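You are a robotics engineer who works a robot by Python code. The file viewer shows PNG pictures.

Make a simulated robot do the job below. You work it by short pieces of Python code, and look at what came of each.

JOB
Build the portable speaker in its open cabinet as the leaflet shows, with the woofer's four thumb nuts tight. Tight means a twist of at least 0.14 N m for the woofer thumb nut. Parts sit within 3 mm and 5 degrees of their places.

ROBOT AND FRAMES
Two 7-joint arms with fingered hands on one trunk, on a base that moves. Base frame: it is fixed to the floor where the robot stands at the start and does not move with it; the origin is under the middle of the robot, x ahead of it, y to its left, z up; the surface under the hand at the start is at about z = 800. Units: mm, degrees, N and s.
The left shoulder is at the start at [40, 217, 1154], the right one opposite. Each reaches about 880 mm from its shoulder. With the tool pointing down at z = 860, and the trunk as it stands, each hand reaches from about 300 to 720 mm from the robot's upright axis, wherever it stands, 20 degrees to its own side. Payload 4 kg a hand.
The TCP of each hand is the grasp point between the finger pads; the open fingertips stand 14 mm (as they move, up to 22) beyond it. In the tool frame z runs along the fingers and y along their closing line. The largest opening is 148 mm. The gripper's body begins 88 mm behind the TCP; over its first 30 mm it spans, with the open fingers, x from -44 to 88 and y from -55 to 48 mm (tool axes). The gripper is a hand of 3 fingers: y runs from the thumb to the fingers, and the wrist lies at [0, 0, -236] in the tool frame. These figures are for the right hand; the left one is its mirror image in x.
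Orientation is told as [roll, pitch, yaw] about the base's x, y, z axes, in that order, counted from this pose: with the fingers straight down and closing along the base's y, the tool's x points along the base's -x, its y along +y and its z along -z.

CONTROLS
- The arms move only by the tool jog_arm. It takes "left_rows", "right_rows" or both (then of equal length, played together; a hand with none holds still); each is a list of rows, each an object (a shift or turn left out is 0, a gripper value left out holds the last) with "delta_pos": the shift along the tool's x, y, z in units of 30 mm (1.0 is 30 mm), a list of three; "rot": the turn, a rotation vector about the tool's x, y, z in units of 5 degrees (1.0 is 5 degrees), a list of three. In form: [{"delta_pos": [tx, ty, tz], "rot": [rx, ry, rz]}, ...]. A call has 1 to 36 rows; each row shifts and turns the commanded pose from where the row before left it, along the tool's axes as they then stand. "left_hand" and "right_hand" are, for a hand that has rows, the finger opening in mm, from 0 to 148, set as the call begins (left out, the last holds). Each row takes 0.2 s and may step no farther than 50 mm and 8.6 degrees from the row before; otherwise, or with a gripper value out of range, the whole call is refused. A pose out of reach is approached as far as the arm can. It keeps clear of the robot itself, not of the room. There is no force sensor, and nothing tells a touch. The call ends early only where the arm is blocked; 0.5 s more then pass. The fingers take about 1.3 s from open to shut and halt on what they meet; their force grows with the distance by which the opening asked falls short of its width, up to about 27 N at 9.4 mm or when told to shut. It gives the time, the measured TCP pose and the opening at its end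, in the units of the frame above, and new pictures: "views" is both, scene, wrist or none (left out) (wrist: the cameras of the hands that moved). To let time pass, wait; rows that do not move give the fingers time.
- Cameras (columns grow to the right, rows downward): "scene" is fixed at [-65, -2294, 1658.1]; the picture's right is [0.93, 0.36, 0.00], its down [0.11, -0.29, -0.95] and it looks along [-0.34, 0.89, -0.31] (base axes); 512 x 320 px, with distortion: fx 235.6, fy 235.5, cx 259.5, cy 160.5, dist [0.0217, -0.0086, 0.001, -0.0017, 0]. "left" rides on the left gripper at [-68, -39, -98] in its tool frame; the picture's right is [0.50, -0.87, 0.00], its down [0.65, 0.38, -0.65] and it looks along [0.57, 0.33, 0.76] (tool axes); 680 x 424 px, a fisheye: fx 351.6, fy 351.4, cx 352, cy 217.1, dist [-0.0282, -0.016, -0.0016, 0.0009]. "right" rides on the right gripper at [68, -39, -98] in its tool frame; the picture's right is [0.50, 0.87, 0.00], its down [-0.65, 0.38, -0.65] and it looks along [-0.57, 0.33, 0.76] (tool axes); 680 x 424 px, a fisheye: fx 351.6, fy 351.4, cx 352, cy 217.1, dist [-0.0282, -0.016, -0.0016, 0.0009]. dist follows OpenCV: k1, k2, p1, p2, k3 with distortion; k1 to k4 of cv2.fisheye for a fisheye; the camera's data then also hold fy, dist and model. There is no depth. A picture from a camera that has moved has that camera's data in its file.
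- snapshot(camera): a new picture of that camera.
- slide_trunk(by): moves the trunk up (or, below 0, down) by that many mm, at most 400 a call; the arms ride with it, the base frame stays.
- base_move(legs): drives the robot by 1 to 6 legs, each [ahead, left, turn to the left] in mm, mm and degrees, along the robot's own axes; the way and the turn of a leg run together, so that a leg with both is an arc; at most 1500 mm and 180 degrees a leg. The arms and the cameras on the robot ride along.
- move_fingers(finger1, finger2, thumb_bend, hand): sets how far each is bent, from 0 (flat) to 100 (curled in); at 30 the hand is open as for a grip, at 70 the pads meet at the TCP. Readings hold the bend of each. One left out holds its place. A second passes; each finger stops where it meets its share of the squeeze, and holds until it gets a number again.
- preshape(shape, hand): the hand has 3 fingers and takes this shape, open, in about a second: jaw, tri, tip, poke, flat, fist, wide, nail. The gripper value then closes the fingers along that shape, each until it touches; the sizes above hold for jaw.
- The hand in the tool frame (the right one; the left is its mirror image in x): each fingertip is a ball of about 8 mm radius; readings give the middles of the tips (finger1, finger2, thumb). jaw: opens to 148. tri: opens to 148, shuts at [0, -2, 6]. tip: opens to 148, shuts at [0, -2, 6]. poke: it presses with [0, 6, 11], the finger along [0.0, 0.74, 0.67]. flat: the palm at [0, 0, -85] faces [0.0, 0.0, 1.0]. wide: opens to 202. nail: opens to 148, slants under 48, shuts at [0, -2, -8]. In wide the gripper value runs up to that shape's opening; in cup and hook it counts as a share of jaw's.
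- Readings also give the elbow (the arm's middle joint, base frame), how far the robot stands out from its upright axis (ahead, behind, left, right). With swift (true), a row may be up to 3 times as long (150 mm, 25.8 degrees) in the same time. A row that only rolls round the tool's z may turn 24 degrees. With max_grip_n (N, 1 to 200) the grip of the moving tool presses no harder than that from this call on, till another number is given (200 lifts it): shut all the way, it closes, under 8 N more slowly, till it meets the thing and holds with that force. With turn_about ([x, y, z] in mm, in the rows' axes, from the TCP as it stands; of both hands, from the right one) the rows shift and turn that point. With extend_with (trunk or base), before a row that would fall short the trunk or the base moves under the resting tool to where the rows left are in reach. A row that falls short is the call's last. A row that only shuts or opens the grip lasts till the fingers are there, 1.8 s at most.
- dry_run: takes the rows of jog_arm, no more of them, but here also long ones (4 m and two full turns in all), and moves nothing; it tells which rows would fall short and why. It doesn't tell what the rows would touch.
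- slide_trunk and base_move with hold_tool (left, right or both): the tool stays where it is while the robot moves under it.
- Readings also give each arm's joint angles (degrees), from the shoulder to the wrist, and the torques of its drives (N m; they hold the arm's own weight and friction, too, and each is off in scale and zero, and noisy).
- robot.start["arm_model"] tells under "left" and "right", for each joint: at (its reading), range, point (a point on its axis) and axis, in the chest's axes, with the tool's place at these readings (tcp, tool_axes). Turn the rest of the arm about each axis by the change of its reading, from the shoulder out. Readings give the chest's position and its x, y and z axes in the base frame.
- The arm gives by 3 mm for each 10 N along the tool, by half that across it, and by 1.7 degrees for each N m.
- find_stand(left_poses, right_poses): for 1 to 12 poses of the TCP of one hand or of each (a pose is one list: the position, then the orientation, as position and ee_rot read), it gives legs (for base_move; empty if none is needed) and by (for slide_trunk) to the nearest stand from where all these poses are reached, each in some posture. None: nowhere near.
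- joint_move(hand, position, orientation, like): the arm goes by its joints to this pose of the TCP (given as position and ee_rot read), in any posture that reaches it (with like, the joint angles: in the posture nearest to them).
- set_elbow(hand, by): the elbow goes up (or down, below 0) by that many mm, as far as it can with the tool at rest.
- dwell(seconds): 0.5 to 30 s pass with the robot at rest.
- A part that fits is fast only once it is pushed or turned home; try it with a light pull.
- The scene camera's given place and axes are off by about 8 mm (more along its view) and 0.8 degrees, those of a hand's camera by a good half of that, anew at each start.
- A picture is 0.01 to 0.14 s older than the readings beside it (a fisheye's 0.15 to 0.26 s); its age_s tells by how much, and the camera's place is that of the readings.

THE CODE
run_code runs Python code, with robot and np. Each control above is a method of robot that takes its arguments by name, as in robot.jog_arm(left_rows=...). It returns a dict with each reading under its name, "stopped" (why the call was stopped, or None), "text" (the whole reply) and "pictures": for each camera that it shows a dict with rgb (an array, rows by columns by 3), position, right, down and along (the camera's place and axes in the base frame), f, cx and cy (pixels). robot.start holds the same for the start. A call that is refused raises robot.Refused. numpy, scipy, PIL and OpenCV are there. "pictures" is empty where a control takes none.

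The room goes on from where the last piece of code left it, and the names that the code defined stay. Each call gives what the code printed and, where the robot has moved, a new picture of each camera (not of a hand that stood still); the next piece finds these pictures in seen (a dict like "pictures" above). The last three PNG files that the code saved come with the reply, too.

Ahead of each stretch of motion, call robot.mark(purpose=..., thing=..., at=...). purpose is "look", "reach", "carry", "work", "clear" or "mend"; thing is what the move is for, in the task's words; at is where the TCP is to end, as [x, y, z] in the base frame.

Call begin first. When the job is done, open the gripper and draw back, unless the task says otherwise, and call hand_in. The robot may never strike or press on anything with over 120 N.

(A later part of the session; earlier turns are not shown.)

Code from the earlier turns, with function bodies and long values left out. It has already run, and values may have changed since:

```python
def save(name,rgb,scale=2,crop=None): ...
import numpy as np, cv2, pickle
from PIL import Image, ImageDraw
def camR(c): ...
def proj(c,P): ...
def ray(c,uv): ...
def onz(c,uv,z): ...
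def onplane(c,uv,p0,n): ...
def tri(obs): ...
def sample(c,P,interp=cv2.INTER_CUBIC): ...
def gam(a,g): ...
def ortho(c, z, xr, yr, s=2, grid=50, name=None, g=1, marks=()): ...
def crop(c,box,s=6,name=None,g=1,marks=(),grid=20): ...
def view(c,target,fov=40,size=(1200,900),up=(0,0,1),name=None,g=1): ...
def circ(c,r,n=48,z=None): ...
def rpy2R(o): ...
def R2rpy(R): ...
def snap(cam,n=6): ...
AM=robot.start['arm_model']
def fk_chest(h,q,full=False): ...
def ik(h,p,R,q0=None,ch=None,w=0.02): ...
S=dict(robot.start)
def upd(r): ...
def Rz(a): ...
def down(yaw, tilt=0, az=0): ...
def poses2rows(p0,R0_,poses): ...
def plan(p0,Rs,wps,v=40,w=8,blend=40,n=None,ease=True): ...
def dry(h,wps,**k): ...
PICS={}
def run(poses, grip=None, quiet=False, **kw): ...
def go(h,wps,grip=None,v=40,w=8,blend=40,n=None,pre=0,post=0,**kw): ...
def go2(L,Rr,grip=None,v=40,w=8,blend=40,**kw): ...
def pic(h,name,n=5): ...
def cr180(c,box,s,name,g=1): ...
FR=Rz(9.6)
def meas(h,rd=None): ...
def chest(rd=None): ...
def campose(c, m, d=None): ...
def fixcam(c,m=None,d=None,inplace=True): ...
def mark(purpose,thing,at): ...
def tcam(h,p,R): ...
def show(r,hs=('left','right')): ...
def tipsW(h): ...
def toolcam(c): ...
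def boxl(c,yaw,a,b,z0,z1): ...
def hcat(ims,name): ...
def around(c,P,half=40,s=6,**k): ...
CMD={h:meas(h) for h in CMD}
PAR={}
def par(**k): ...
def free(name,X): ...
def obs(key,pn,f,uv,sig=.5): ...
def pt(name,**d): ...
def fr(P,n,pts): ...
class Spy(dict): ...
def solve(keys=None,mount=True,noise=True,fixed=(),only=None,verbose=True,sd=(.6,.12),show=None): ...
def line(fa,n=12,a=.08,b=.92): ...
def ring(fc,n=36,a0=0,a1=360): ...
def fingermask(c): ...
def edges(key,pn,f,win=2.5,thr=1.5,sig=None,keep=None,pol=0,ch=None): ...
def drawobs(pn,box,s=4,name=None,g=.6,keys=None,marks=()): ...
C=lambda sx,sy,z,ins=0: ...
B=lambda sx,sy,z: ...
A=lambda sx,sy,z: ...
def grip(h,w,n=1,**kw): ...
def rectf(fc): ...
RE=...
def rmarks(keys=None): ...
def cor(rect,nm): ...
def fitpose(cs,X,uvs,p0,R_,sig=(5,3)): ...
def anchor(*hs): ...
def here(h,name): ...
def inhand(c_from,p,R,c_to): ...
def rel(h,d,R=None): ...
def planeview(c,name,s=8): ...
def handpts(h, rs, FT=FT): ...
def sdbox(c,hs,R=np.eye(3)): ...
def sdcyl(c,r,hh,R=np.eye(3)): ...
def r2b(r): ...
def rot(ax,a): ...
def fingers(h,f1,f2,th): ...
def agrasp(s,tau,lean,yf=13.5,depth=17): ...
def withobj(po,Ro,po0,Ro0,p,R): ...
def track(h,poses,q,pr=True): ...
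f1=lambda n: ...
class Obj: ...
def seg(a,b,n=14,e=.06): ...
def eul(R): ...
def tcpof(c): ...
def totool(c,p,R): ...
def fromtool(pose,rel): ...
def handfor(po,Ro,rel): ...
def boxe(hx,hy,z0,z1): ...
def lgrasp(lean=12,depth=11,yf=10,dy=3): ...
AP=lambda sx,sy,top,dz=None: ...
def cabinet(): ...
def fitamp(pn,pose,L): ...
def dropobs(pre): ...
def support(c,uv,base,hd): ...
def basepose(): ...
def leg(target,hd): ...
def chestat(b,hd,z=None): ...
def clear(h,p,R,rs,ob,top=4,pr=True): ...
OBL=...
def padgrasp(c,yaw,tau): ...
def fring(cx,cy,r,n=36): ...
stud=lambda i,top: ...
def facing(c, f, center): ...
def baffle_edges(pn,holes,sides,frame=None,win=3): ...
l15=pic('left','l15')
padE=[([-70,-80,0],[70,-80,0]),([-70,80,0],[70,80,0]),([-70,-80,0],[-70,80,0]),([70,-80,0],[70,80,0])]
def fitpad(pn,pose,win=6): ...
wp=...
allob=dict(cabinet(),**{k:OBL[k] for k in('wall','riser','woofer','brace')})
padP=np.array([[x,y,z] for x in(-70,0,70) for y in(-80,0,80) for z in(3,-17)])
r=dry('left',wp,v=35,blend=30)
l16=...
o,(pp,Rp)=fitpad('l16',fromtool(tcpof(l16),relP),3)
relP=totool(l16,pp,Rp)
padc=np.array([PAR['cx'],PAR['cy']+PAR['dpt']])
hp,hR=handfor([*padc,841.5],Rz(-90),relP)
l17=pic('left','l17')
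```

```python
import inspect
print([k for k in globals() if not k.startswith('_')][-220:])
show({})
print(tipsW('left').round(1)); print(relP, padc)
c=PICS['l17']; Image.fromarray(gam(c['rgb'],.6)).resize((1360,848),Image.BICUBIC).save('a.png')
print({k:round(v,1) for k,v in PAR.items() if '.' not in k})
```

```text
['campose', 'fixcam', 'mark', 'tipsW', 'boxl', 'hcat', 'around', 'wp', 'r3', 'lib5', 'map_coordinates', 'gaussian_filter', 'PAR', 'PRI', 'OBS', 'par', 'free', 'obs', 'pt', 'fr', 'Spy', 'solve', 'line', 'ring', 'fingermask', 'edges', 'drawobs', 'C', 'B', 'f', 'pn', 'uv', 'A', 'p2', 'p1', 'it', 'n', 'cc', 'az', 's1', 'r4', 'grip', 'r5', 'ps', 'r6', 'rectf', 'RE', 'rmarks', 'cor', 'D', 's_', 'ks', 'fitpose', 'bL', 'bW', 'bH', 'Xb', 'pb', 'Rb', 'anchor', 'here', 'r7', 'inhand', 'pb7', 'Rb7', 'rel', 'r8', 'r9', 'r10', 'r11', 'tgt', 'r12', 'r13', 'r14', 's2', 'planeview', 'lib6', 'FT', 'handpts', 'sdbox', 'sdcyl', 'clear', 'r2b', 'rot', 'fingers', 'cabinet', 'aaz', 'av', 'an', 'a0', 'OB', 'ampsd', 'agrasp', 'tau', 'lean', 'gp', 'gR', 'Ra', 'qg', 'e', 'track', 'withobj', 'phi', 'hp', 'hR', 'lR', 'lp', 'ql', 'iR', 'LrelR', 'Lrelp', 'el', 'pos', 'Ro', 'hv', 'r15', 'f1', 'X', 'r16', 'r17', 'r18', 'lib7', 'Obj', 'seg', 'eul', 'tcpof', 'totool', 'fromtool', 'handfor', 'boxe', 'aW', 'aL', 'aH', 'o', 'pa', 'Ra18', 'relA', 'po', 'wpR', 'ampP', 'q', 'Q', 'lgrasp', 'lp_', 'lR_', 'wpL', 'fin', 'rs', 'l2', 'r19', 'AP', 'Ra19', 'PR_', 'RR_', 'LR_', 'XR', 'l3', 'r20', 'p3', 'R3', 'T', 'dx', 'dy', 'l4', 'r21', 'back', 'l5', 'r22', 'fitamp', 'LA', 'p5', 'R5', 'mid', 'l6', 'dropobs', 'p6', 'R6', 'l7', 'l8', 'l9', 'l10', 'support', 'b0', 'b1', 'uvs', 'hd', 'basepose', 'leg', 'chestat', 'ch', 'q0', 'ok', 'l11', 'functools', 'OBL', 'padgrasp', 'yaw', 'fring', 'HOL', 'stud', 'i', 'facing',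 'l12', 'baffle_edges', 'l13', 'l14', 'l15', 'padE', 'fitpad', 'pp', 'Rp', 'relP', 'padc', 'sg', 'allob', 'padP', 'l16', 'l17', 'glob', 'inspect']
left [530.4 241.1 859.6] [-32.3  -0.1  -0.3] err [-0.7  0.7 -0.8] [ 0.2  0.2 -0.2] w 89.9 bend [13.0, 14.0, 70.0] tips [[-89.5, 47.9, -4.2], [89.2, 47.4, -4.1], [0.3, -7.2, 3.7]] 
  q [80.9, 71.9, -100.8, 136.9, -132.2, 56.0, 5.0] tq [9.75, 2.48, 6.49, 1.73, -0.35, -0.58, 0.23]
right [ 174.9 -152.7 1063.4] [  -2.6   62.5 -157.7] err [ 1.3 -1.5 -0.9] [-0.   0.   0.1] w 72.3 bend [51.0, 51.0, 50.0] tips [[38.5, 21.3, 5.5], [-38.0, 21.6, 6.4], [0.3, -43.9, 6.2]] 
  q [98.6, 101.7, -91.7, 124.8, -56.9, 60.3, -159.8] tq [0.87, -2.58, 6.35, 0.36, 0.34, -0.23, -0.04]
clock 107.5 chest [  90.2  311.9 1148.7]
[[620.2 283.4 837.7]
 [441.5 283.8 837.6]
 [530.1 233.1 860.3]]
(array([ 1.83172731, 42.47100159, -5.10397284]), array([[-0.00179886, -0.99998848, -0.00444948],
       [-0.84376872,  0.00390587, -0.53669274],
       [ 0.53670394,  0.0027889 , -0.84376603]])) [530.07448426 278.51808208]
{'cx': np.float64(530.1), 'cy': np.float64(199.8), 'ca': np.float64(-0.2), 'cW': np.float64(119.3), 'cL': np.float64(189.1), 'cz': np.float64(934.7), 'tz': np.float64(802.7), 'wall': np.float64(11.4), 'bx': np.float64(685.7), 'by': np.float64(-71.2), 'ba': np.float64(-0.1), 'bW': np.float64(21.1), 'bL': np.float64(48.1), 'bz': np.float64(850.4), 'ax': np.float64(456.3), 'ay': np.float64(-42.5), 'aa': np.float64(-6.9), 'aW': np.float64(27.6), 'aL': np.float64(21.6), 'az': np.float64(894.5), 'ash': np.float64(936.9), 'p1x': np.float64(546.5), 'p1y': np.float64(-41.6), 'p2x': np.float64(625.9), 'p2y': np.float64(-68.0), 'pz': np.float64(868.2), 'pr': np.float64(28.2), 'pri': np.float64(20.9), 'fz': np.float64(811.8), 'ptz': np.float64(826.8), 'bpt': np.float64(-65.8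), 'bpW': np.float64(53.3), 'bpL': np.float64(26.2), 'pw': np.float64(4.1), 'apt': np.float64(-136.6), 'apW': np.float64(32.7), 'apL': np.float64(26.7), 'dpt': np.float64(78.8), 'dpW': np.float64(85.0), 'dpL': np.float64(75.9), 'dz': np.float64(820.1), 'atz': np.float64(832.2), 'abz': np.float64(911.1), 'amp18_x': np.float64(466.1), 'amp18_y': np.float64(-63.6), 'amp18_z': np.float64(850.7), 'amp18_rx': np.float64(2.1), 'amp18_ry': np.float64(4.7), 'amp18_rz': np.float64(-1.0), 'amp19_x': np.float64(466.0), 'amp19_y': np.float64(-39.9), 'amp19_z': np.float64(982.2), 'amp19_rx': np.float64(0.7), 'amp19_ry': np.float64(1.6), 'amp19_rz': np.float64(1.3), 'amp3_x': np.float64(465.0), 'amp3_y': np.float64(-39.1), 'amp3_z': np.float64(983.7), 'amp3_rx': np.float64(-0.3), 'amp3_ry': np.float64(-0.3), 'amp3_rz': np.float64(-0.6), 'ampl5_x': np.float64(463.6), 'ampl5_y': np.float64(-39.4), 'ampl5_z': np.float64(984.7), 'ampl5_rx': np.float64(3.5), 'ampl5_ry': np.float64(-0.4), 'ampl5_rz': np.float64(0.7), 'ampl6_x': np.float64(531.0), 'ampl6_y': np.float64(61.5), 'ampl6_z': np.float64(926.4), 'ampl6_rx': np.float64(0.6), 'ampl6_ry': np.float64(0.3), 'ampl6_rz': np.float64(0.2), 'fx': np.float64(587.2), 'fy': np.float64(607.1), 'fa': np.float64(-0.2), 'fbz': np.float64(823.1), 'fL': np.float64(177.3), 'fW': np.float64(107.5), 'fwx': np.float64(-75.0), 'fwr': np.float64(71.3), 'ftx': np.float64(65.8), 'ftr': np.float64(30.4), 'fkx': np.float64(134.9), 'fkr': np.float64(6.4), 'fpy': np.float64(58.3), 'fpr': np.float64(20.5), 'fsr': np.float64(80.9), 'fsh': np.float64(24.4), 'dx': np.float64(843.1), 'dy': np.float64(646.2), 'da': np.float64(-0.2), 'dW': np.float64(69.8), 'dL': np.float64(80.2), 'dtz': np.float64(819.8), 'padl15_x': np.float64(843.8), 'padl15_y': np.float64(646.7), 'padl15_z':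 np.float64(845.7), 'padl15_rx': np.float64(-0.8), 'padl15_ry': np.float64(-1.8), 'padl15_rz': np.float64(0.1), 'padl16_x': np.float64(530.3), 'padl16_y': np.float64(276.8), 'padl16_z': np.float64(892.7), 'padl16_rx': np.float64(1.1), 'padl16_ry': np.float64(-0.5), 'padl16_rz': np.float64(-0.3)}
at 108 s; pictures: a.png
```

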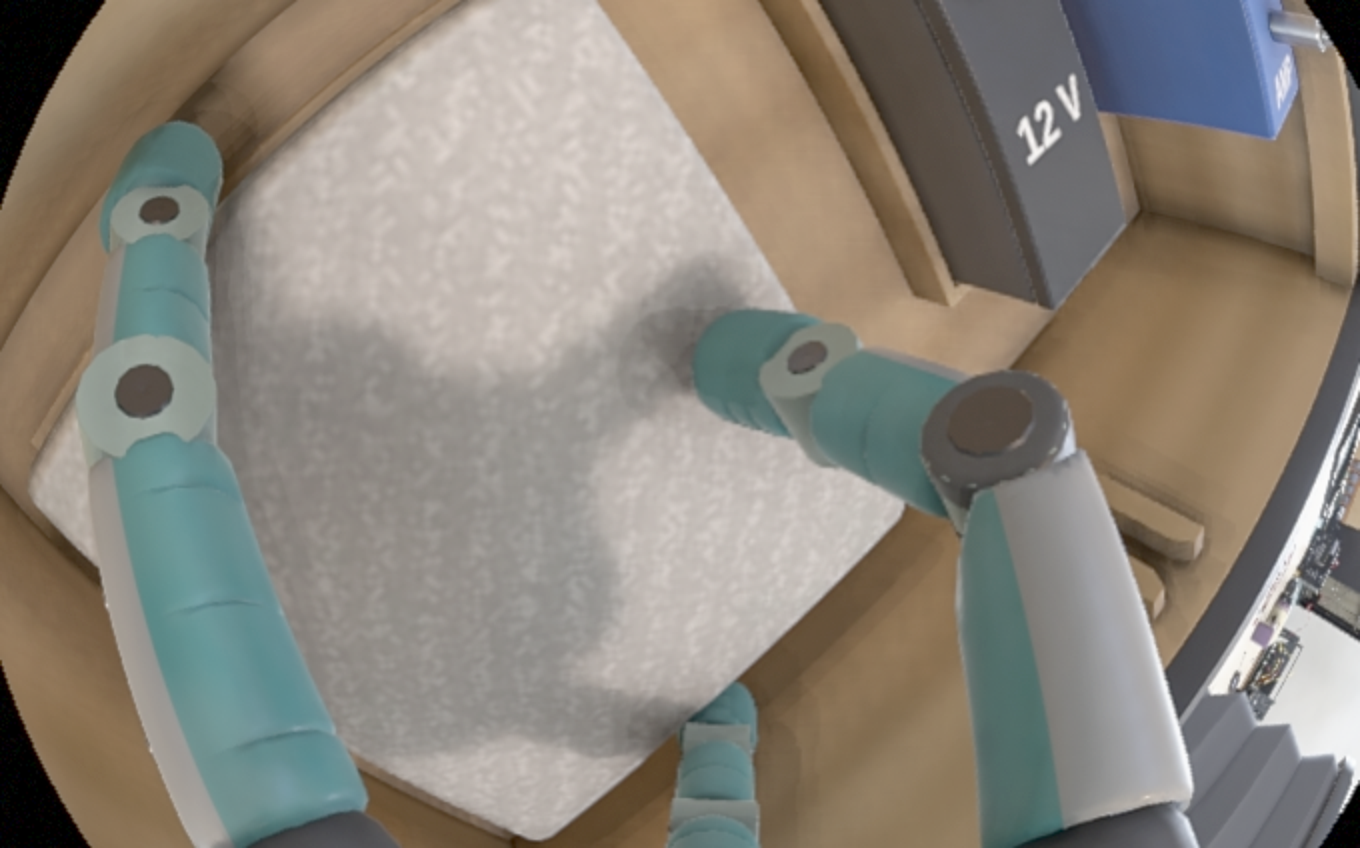

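```python
mark('carry','pad',CMD['left'][0]+[1,-1,-10])
p,R=CMD['left']
r=run({'left':[(p+[.8,-.8,-1.5],R),(p+[1,-1,-5],R),(p+[1,-1,-8],R),(p+[1,-1,-10],R)]})
print(fromtool(meas('left'),relP)[0].round(1), tipsW('left').round(1))
l18=pic('left','l18')
fr_=boxl([padc[0],padc[1],0],-.2,2*PAR['dpW'],2*PAR['dpL'],PAR['dz'],PAR['dz'])
crop(l18,(0,0,680,424),2,'a.png',g=.6,marks=fr_,grid=0);
```

```text
left [530.4 240.3 851.8] [-32.2  -0.2  -0.3] err [-1.7  0.9  1.4] [ 0.3  0.1 -0.2] w 89.9 bend [13.0, 14.0, 70.0] tips [[-89.5, 47.9, -4.2], [89.0, 47.2, -4.5], [0.3, -7.2, 3.7]] 
  q [79.6, 71.0, -102.1, 136.0, -134.4, 54.5, 6.5] tq [9.52, 2.49, 6.51, 1.52, -0.42, -0.28, 0.2]
clock 108.7 chest [  88.7  311.9 1153.8]
[528.8 279.  833.5] [[620.2 282.6 830.1]
 [441.7 283.1 830.1]
 [530.1 232.2 852.5]]
at 109 s; pictures: scene, left, a.png
```

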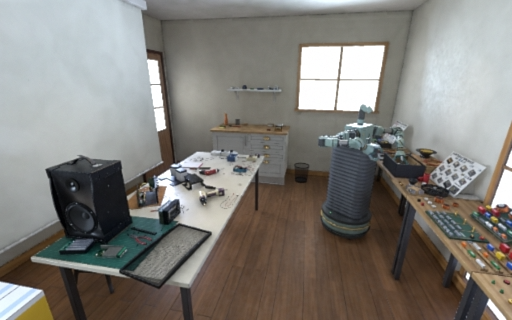

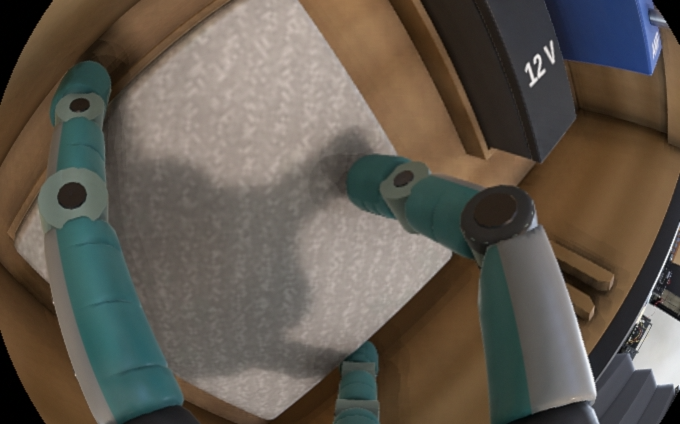

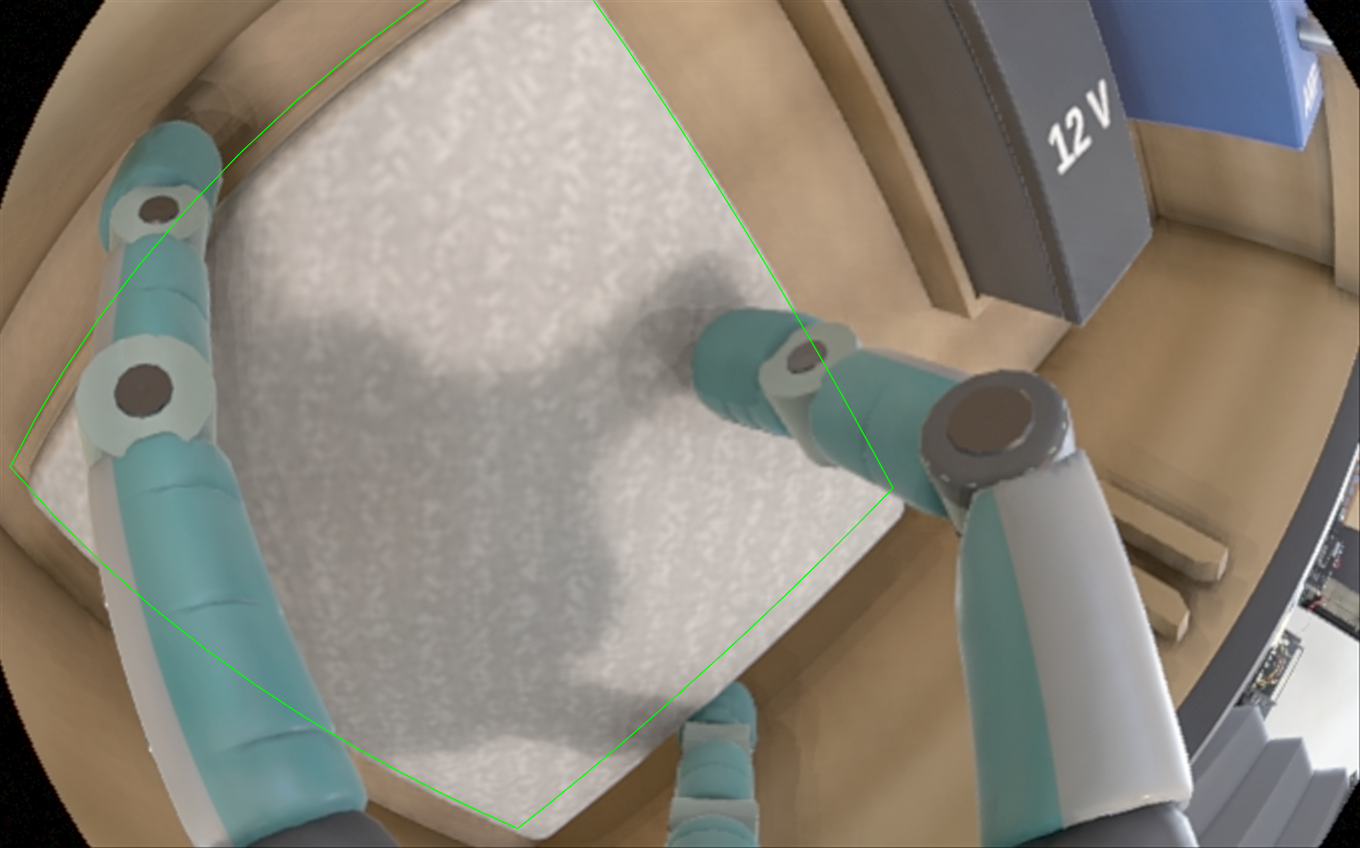

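```python
p,R=CMD['left']
r=run({'left':[(p+[.3,0,-2.5],R)]})
print(fromtool(meas('left'),relP)[0].round(1), tipsW('left').round(1))
mark('clear','pad',CMD['left'][0]+[0,0,150])
r=upd(robot.move_fingers(finger1=6,finger2=6,hand='left')); show(r,('left',)); print(r['text'][:300])
print(tipsW('left').round(1))
l19=pic('left','l19')
crop(l19,(0,0,680,424),2,'a.png',g=.6,marks=fr_,grid=0);
```

```text
left [530.9 240.7 850.2] [-31.9  -0.3  -0.2] err [-1.5  1.3  2.3] [ 0.6 -0.  -0.1] w 90.0 bend [13.0, 13.0, 70.0] tips [[-89.5, 47.9, -4.2], [89.0, 47.2, -4.5], [0.3, -7.2, 3.7]] 
  q [79.6, 70.8, -102.1, 135.9, -134.6, 54.9, 6.5] tq [8.45, 2.5, 5.12, 1.53, 0.03, -0.07, 0.15]
clock 109.2 chest [  88.3  311.9 1153.8]
[529.3 279.5 832.1] [[620.6 283.3 828.9]
 [442.1 283.5 828.6]
 [530.6 232.7 850.9]]
left [529.5 239.2 848.3] [-32.2   0.   -0.3] err [-2.9 -0.2  0.4] [ 0.3  0.3 -0.2] w 97.0 bend [5.0, 6.0, 72.0] tips [[-94.7, 54.6, -10.1], [95.7, 54.5, -11.3], [0.4, -4.4, 2.9]] 
  q [79.1, 70.9, -102.2, 135.8, -134.9, 54.2, 6.8] tq [10.36, 3.64, 6.62, 2.38, -0.31, -0.38, 0.19]
clock 110.5 chest [  88.9  311.7 1153.7]
clock: 110.5
left_position: [482.2, 324.2, 848.3]
left_ee_rot: [-32.2, 0.0, 9.3]
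left_grip_width: 97.0
left_shape: fingers
left_bend: [5.0, 6.0, 72.0]
left_fingertips: [[-94.7, 54.6, -10.1], [95.7, 54.5, -11.3], [0.4, -4.4, 2.9]]
left_joint angles: [79.1, 70.9, -102.2, 135.8, -134.9, 54.2, 6.8]
left
[[624.5 290.3 827.8]
 [434.1 291.9 828.8]
 [529.1 234.  848.2]]
at 110 s; pictures: scene, left, a.png
```

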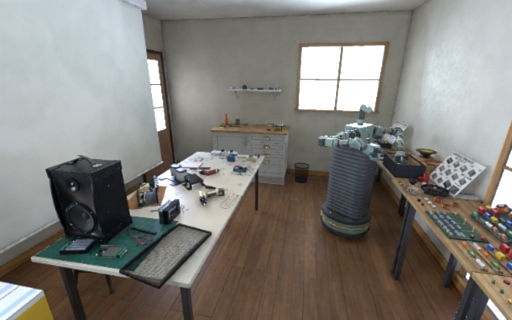

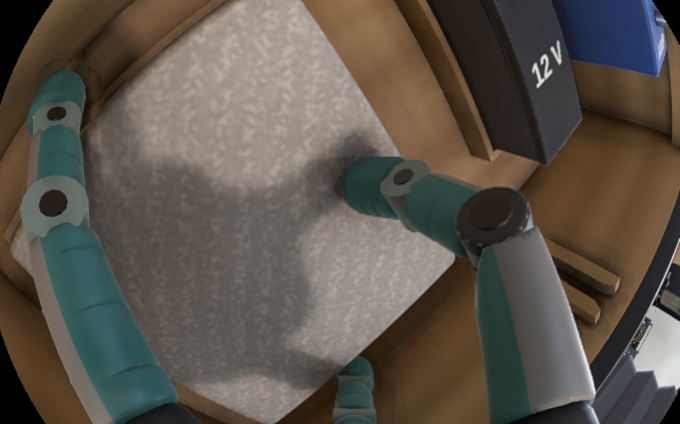

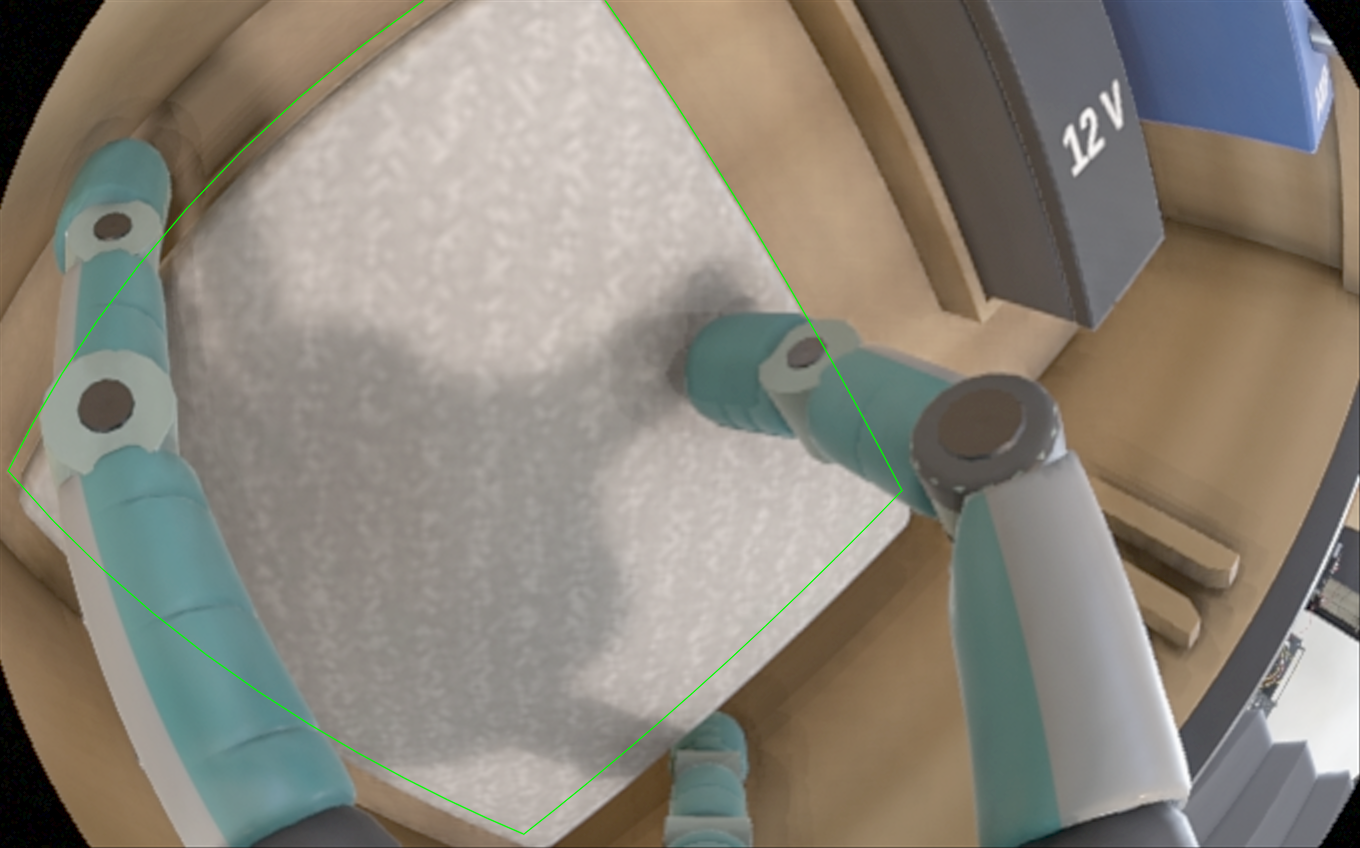

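```python
p,R=CMD['left']
r=go('left',[(p+[0,0,140],R)],v=35)
l20=pic('left','l20')
padm=boxl([padc[0],padc[1],0],-.2,160.4,139.6,831,831)
crop(l20,(0,0,680,424),2,'a.png',g=.6,marks=padm,grid=0);
crop(l20,(0,0,680,424),2,'b.png',g=.6,grid=0);
```

```text
left [532.2 240.4 988.5] [-32.2   0.   -0.3] err [-0.2  0.9  0.6] [ 0.3  0.3 -0.2] w 96.8 bend [6.0, 6.0, 71.0] tips [[-93.9, 54.1, -9.2], [95.7, 54.5, -11.3], [0.1, -4.1, 3.0]] 
  q [98.4, 72.9, -91.8, 139.0, -112.4, 71.8, -3.6] tq [10.76, -0.8, 6.96, -0.31, -0.22, -0.4, 0.2]
clock 112.2 chest [  89.8  312.5 1155.1]
at 112 s; pictures: scene, left, a.png, b.png
```

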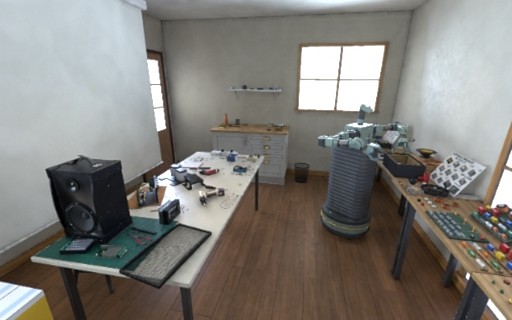

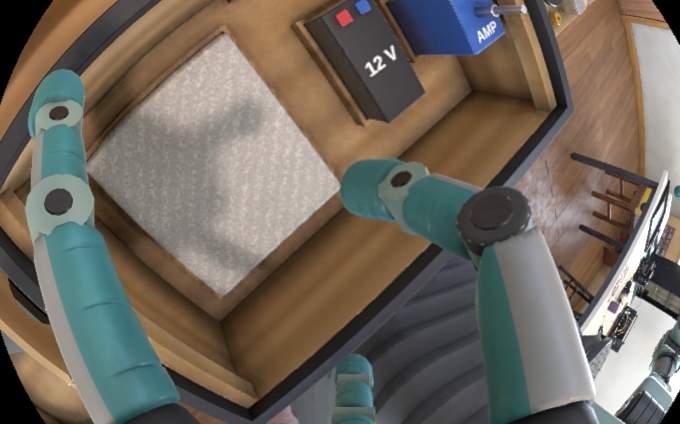

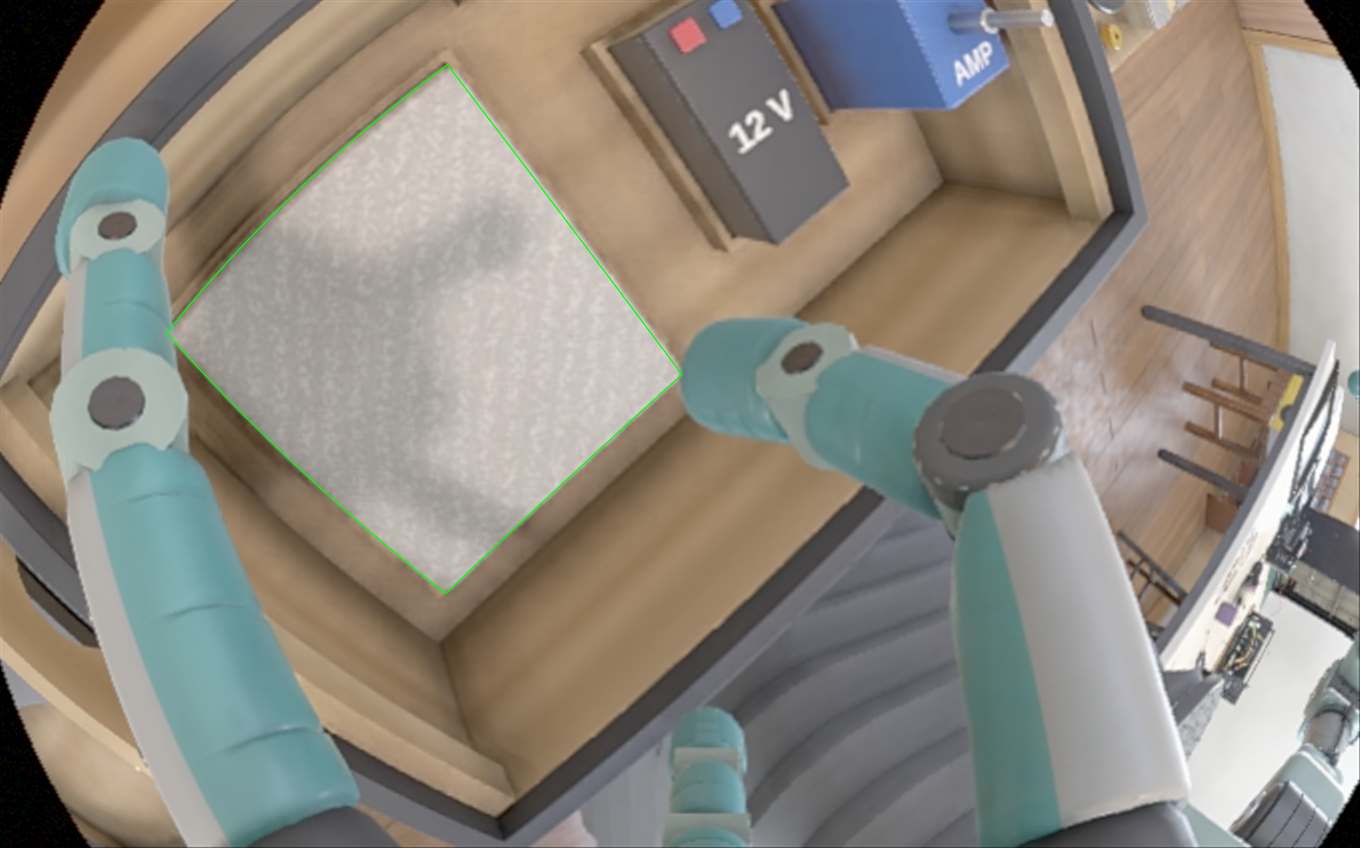

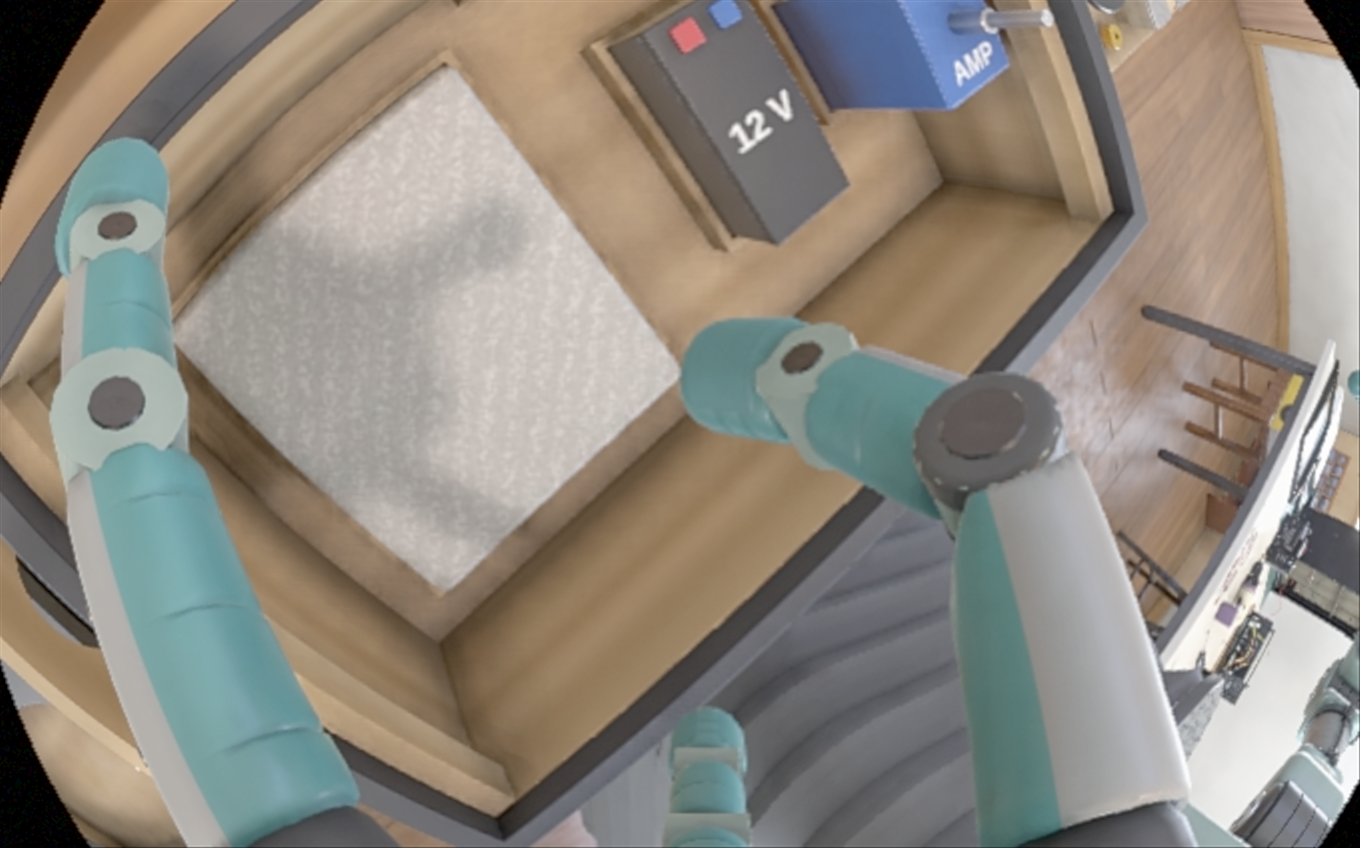

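```python
def vis(c,P,m=10):
    u,v=proj(c,P); d=np.array(P)-c['position']
    return m<u<680-m and m<v<424-m and d@c['along']/np.linalg.norm(d)>.4 and not fingermask(c)[int(v),int(u)]
for nm,P,sg_ in(('near',[425,183,890],1),('far',[635,183,890],-1)):
    L=[(k,round(float(np.linalg.norm(c['position']-P)))) for k,c in PICS.items() if c['hand']!='scene' and vis(c,P) and sg_*(c['position'][0]-P[0])>20]
    print(nm,L)
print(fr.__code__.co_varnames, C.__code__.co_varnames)
print(C(1,1,'cz',0)(PAR) if callable(C(1,1,'cz',0)) else C(1,1,'cz',0))
```

```text
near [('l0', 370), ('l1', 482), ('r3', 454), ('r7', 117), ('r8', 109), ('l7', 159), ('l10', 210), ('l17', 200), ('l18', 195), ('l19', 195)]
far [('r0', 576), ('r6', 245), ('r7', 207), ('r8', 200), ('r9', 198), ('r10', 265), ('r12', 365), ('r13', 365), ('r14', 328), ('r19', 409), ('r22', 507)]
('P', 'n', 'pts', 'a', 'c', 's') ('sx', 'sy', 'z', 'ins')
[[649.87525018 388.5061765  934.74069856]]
at 112 s; pictures: none, as the robot has not moved
```

```python
def planev(c,x,yr,zr,s=8,g=.6,grid=10,marks=(),flip=False):
    ys=yr[1]-(np.arange(int((yr[1]-yr[0])*s))+.5)/s; zs=zr[1]-(np.arange(int((zr[1]-zr[0])*s))+.5)/s
    Y,Z=np.meshgrid(ys,zs)
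    im=np.ascontiguousarray(gam(sample(c,np.stack([np.full_like(Y,x),Y,Z],-1)),g)).astype(np.uint8)
    for y in np.arange(np.ceil(yr[0]/grid)*grid,yr[1],grid):
        r=int((yr[1]-y)*s); cv2.line(im,(r,0),(r,10),(0,255,255),1); cv2.putText(im,'%d'%y,(r+2,20),0,.35,(0,255,255),1,cv2.LINE_AA)
        for z in np.arange(np.ceil(zr[0]/grid)*grid,zr[1],grid):
            q=int((zr[1]-z)*s); cv2.drawMarker(im,(r,q),(0,255,255),cv2.MARKER_CROSS,5,1)
    for z in np.arange(np.ceil(zr[0]/grid)*grid,zr[1],grid):
        q=int((zr[1]-z)*s); cv2.putText(im,'%d'%z,(2,q-2),0,.35,(0,255,255),1,cv2.LINE_AA)
    cv2.putText(im,c['name'],(40,40),0,.6,(255,255,0),1,cv2.LINE_AA)
    return im
hcat([planev(PICS[k],428,(155,210),(805,945),6) for k in('r7','r8','l7','l10','l19')],'a.png')
hcat([planev(PICS[k],632,(155,210),(805,945),6) for k in('r6','r7','r8','r9','r10')],'b.png')
```

```text
at 112 s; pictures: a.png, b.png
```

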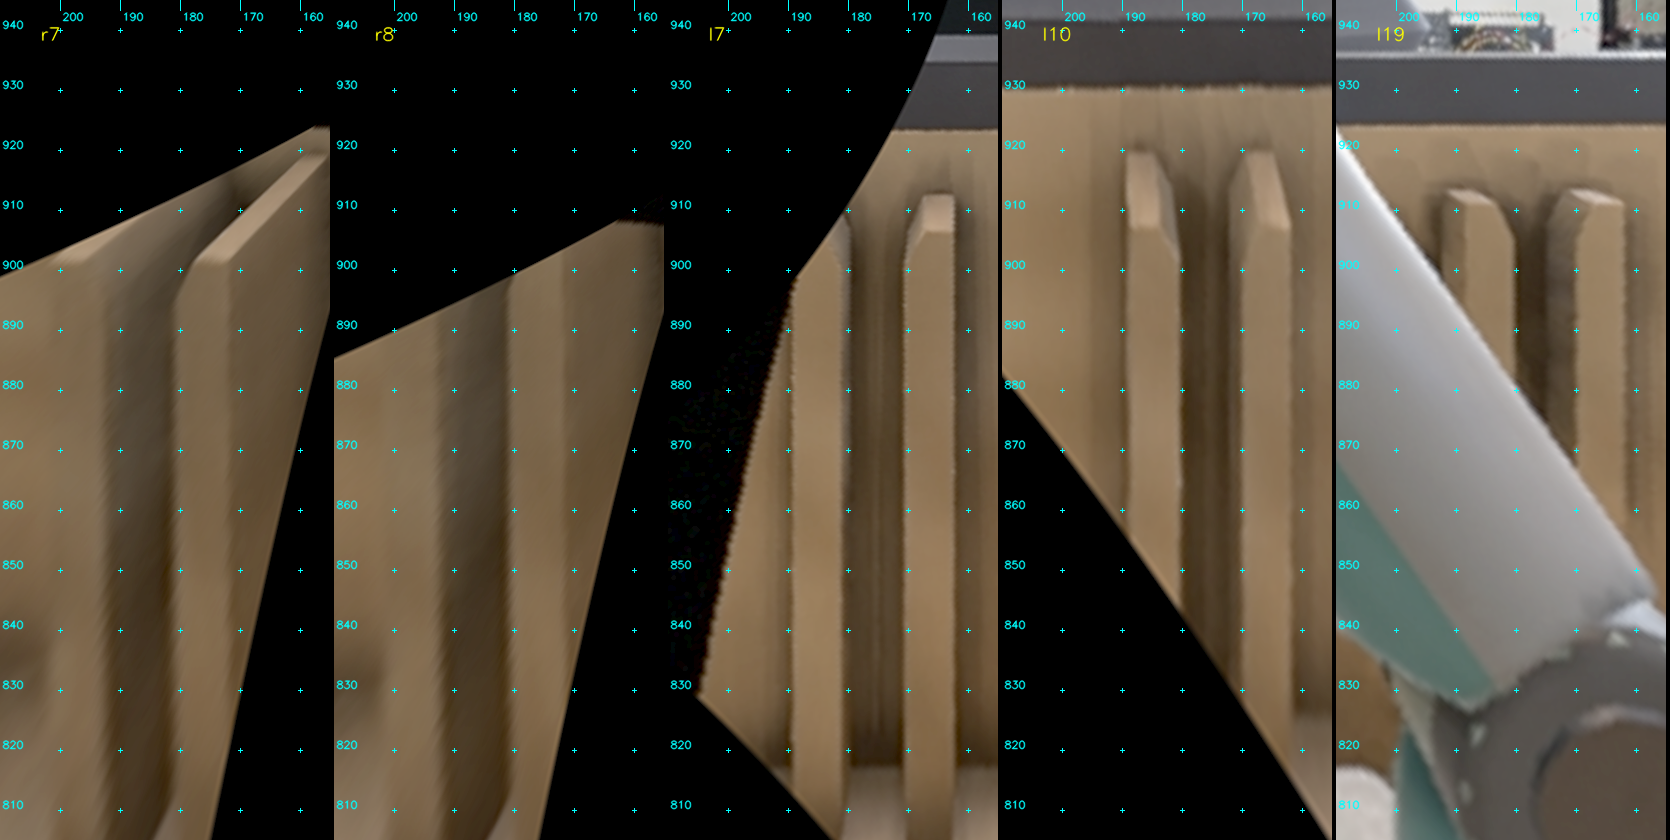

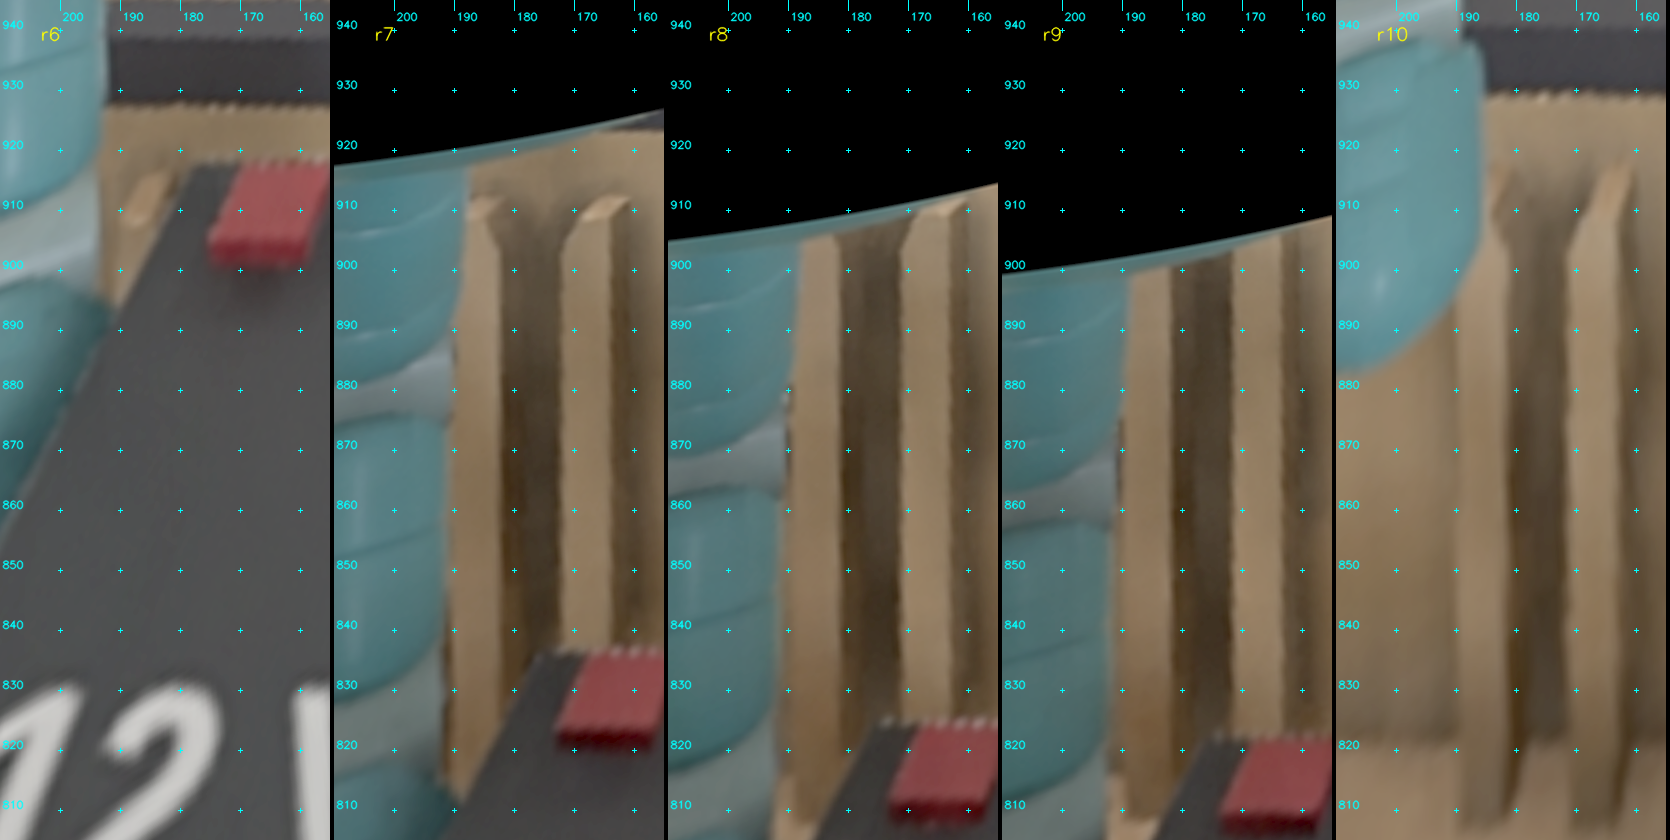

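```python
P=np.array([537,449,880.])
L=[(k,round(float(np.linalg.norm(c['position']-P))),c['position'].round(0).tolist()) for k,c in PICS.items() if c['hand']!='scene' and vis(c,P,-30+31)]
print(L)
def planet(c,y,xr,zr,s=4,g=.6,grid=20):
    xs=xr[0]+(np.arange(int((xr[1]-xr[0])*s))+.5)/s; zs=zr[1]-(np.arange(int((zr[1]-zr[0])*s))+.5)/s
    X,Z=np.meshgrid(xs,zs)
    im=np.ascontiguousarray(gam(sample(c,np.stack([X,np.full_like(X,y),Z],-1)),g)).astype(np.uint8)
    for x in np.arange(np.ceil(xr[0]/grid)*grid,xr[1],grid):
        r=int((x-xr[0])*s); cv2.putText(im,'%d'%x,(r+2,12),0,.35,(0,255,255),1,cv2.LINE_AA)
        for z in np.arange(np.ceil(zr[0]/grid)*grid,zr[1],grid):
            q=int((zr[1]-z)*s); cv2.drawMarker(im,(r,q),(0,255,255),cv2.MARKER_CROSS,5,1)
    for z in np.arange(np.ceil(zr[0]/grid)*grid,zr[1],grid):
        q=int((zr[1]-z)*s); cv2.putText(im,'%d'%z,(2,q-2),0,.35,(0,255,255),1,cv2.LINE_AA)
    cv2.putText(im,c['name'],(40,40),0,.6,(255,255,0),1,cv2.LINE_AA)
    return im
ims=[planet(PICS[k],453 if pos[1]>449 else 444.4,(400,680),(785,935),2.8) for k,d,pos in sorted(L,key=lambda a:a[1])[:6]]
while len(ims)%2: ims.append(ims[0]*0)
Image.fromarray(np.vstack([np.hstack(ims[i:i+2]) for i in range(0,len(ims),2)])).save('a.png')
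```

```text
[('l0', 439, [612.0, 167.0, 1208.0]), ('l1', 349, [654.0, 462.0, 1209.0]), ('r6', 387, [465.0, 109.0, 1051.0]), ('r7', 363, [460.0, 106.0, 970.0]), ('r8', 358, [463.0, 107.0, 958.0]), ('r9', 356, [462.0, 108.0, 951.0]), ('r10', 401, [460.0, 106.0, 1073.0]), ('r14', 477, [453.0, 51.0, 1129.0]), ('l11', 452, [852.0, 714.0, 1066.0]), ('l16', 241, [596.0, 256.0, 1012.0])]
at 112 s; pictures: a.png
```

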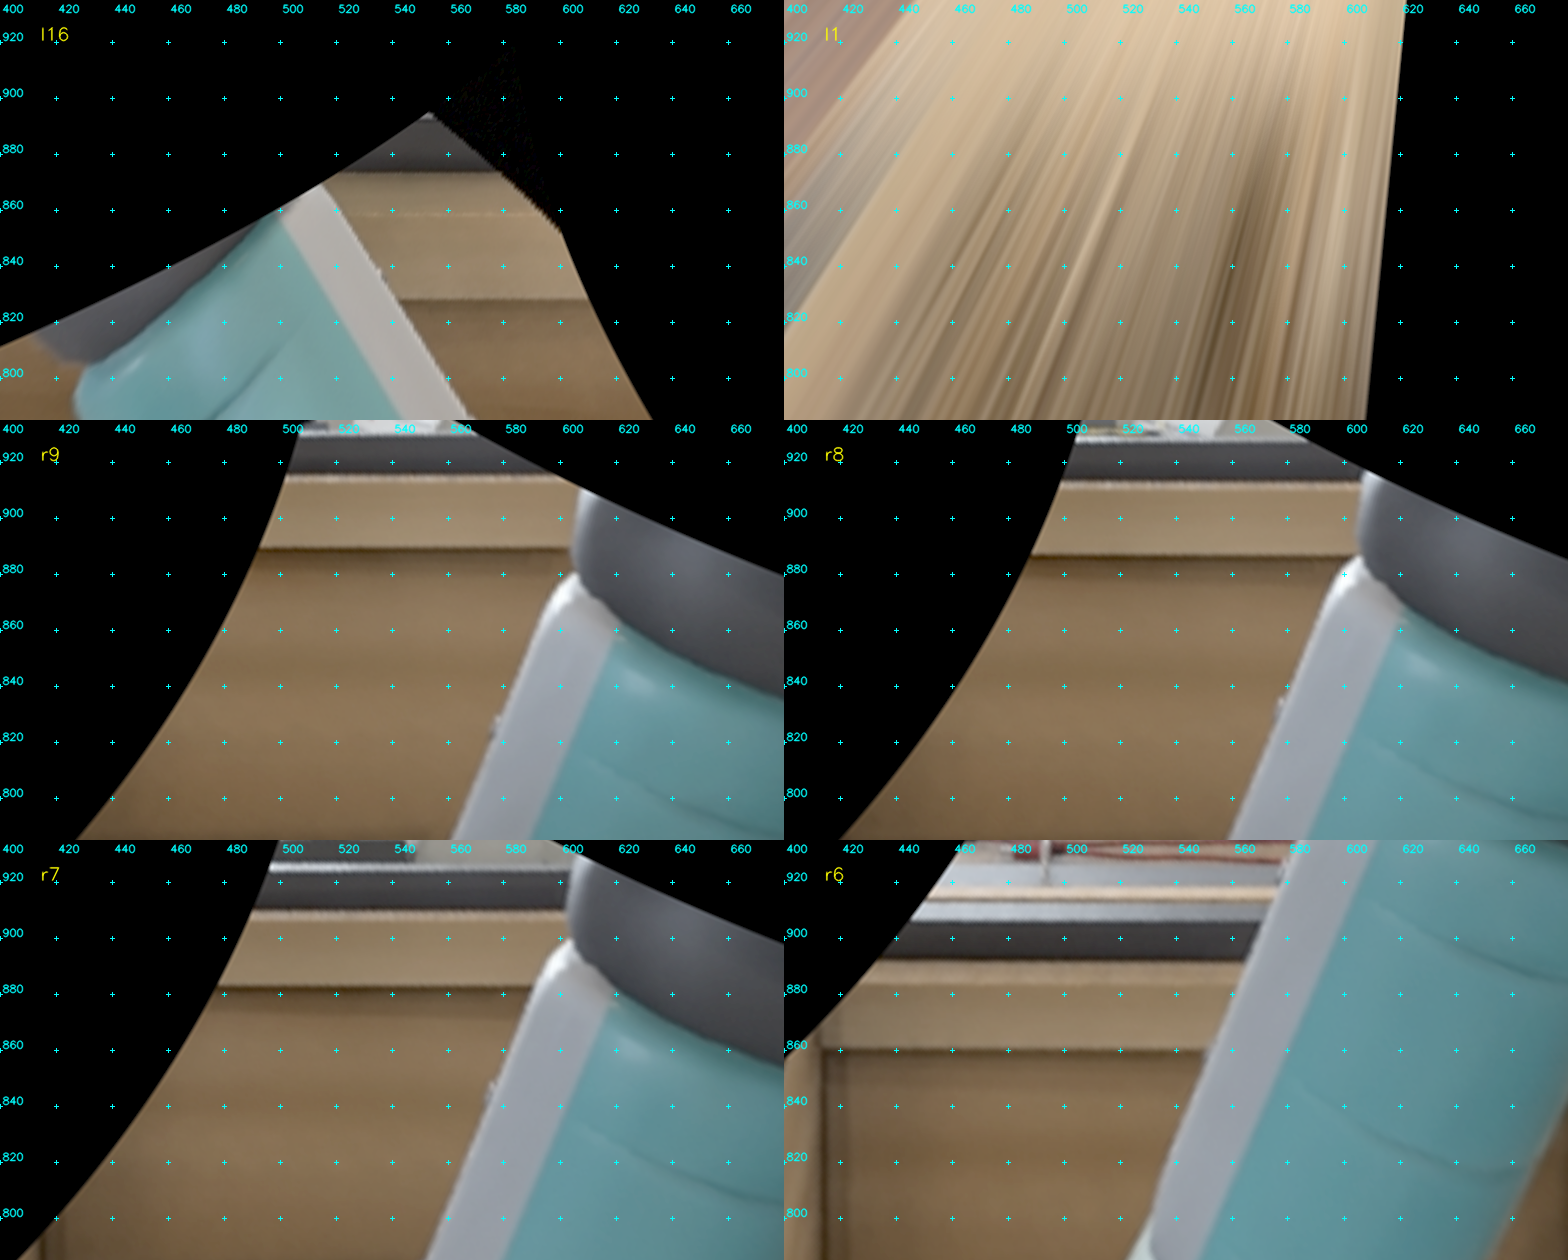

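```python
ims=[planet(PICS[k],453,(400,680),(785,935),2.8) for k in('l11','l12','l13','l14')]
Image.fromarray(np.vstack([np.hstack(ims[i:i+2]) for i in range(0,len(ims),2)])).save('a.png')
ortho(PICS['l1'],913,(400,680),(380,520),4,20,'b.png',g=.6);
for yaw in(0,180):
  for p in([537,449,900],[537,449,980],[537,449,1060],[530,175,1060],[530,175,910]):
    print(yaw,p,ik('left',p,down(yaw)))
print(AM['left']['range'])
```

```text
0 [537, 449, 900] (array([  92.9,   89.5,  -98.2,  140.2, -126.9,  104.7,  -33.8]), 0.0)
0 [537, 449, 980] (array([ 104. ,   88.6,  -89.8,  139.1, -121.3,  122.8,  -42.8]), 0.0)
0 [537, 449, 1060] (array([ 121.9,   84.2,  -91.1,  133.6, -120.1,  141. ,  -52.7]), 0.0)
0 [530, 175, 1060] (array([ 117.4,   37.9, -101.3,  110.4, -101.9,  107.1,  -15.9]), 0.0)
0 [530, 175, 910] (array([ 100.4,   38.6, -106.4,  115.9, -114.4,   92.7,   -3.6]), 0.0)
180 [537, 449, 900] (array([ 121.5,   61.2, -145. ,  142. , -126.9,   81.2, -170. ]), 90.8)
180 [537, 449, 980] (array([ 136.8,   54.5, -145. ,  142. , -110.5,   82.7, -170. ]), 117.7)
180 [537, 449, 1060] (array([ 151.4,   49.5, -145. ,  142. ,  -97.5,   83.6, -170. ]), 141.8)
180 [530, 175, 1060] (array([ 134.8,   31.4, -124.8,  123.7,  -90. ,   75.4, -170. ]), 62.8)
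180 [530, 175, 910] (array([ 124.3,   24.2, -142.3,  118.9,  -90.1,   53.1, -170. ]), 13.5)
[[-66.0, 170.0], [-23.0, 147.0], [-147.0, 147.0], [2.0, 144.0], [-164.0, 164.0], [-164.0, 164.0], [-172.0, 172.0]]
at 112 s; pictures: a.png, b.png
```

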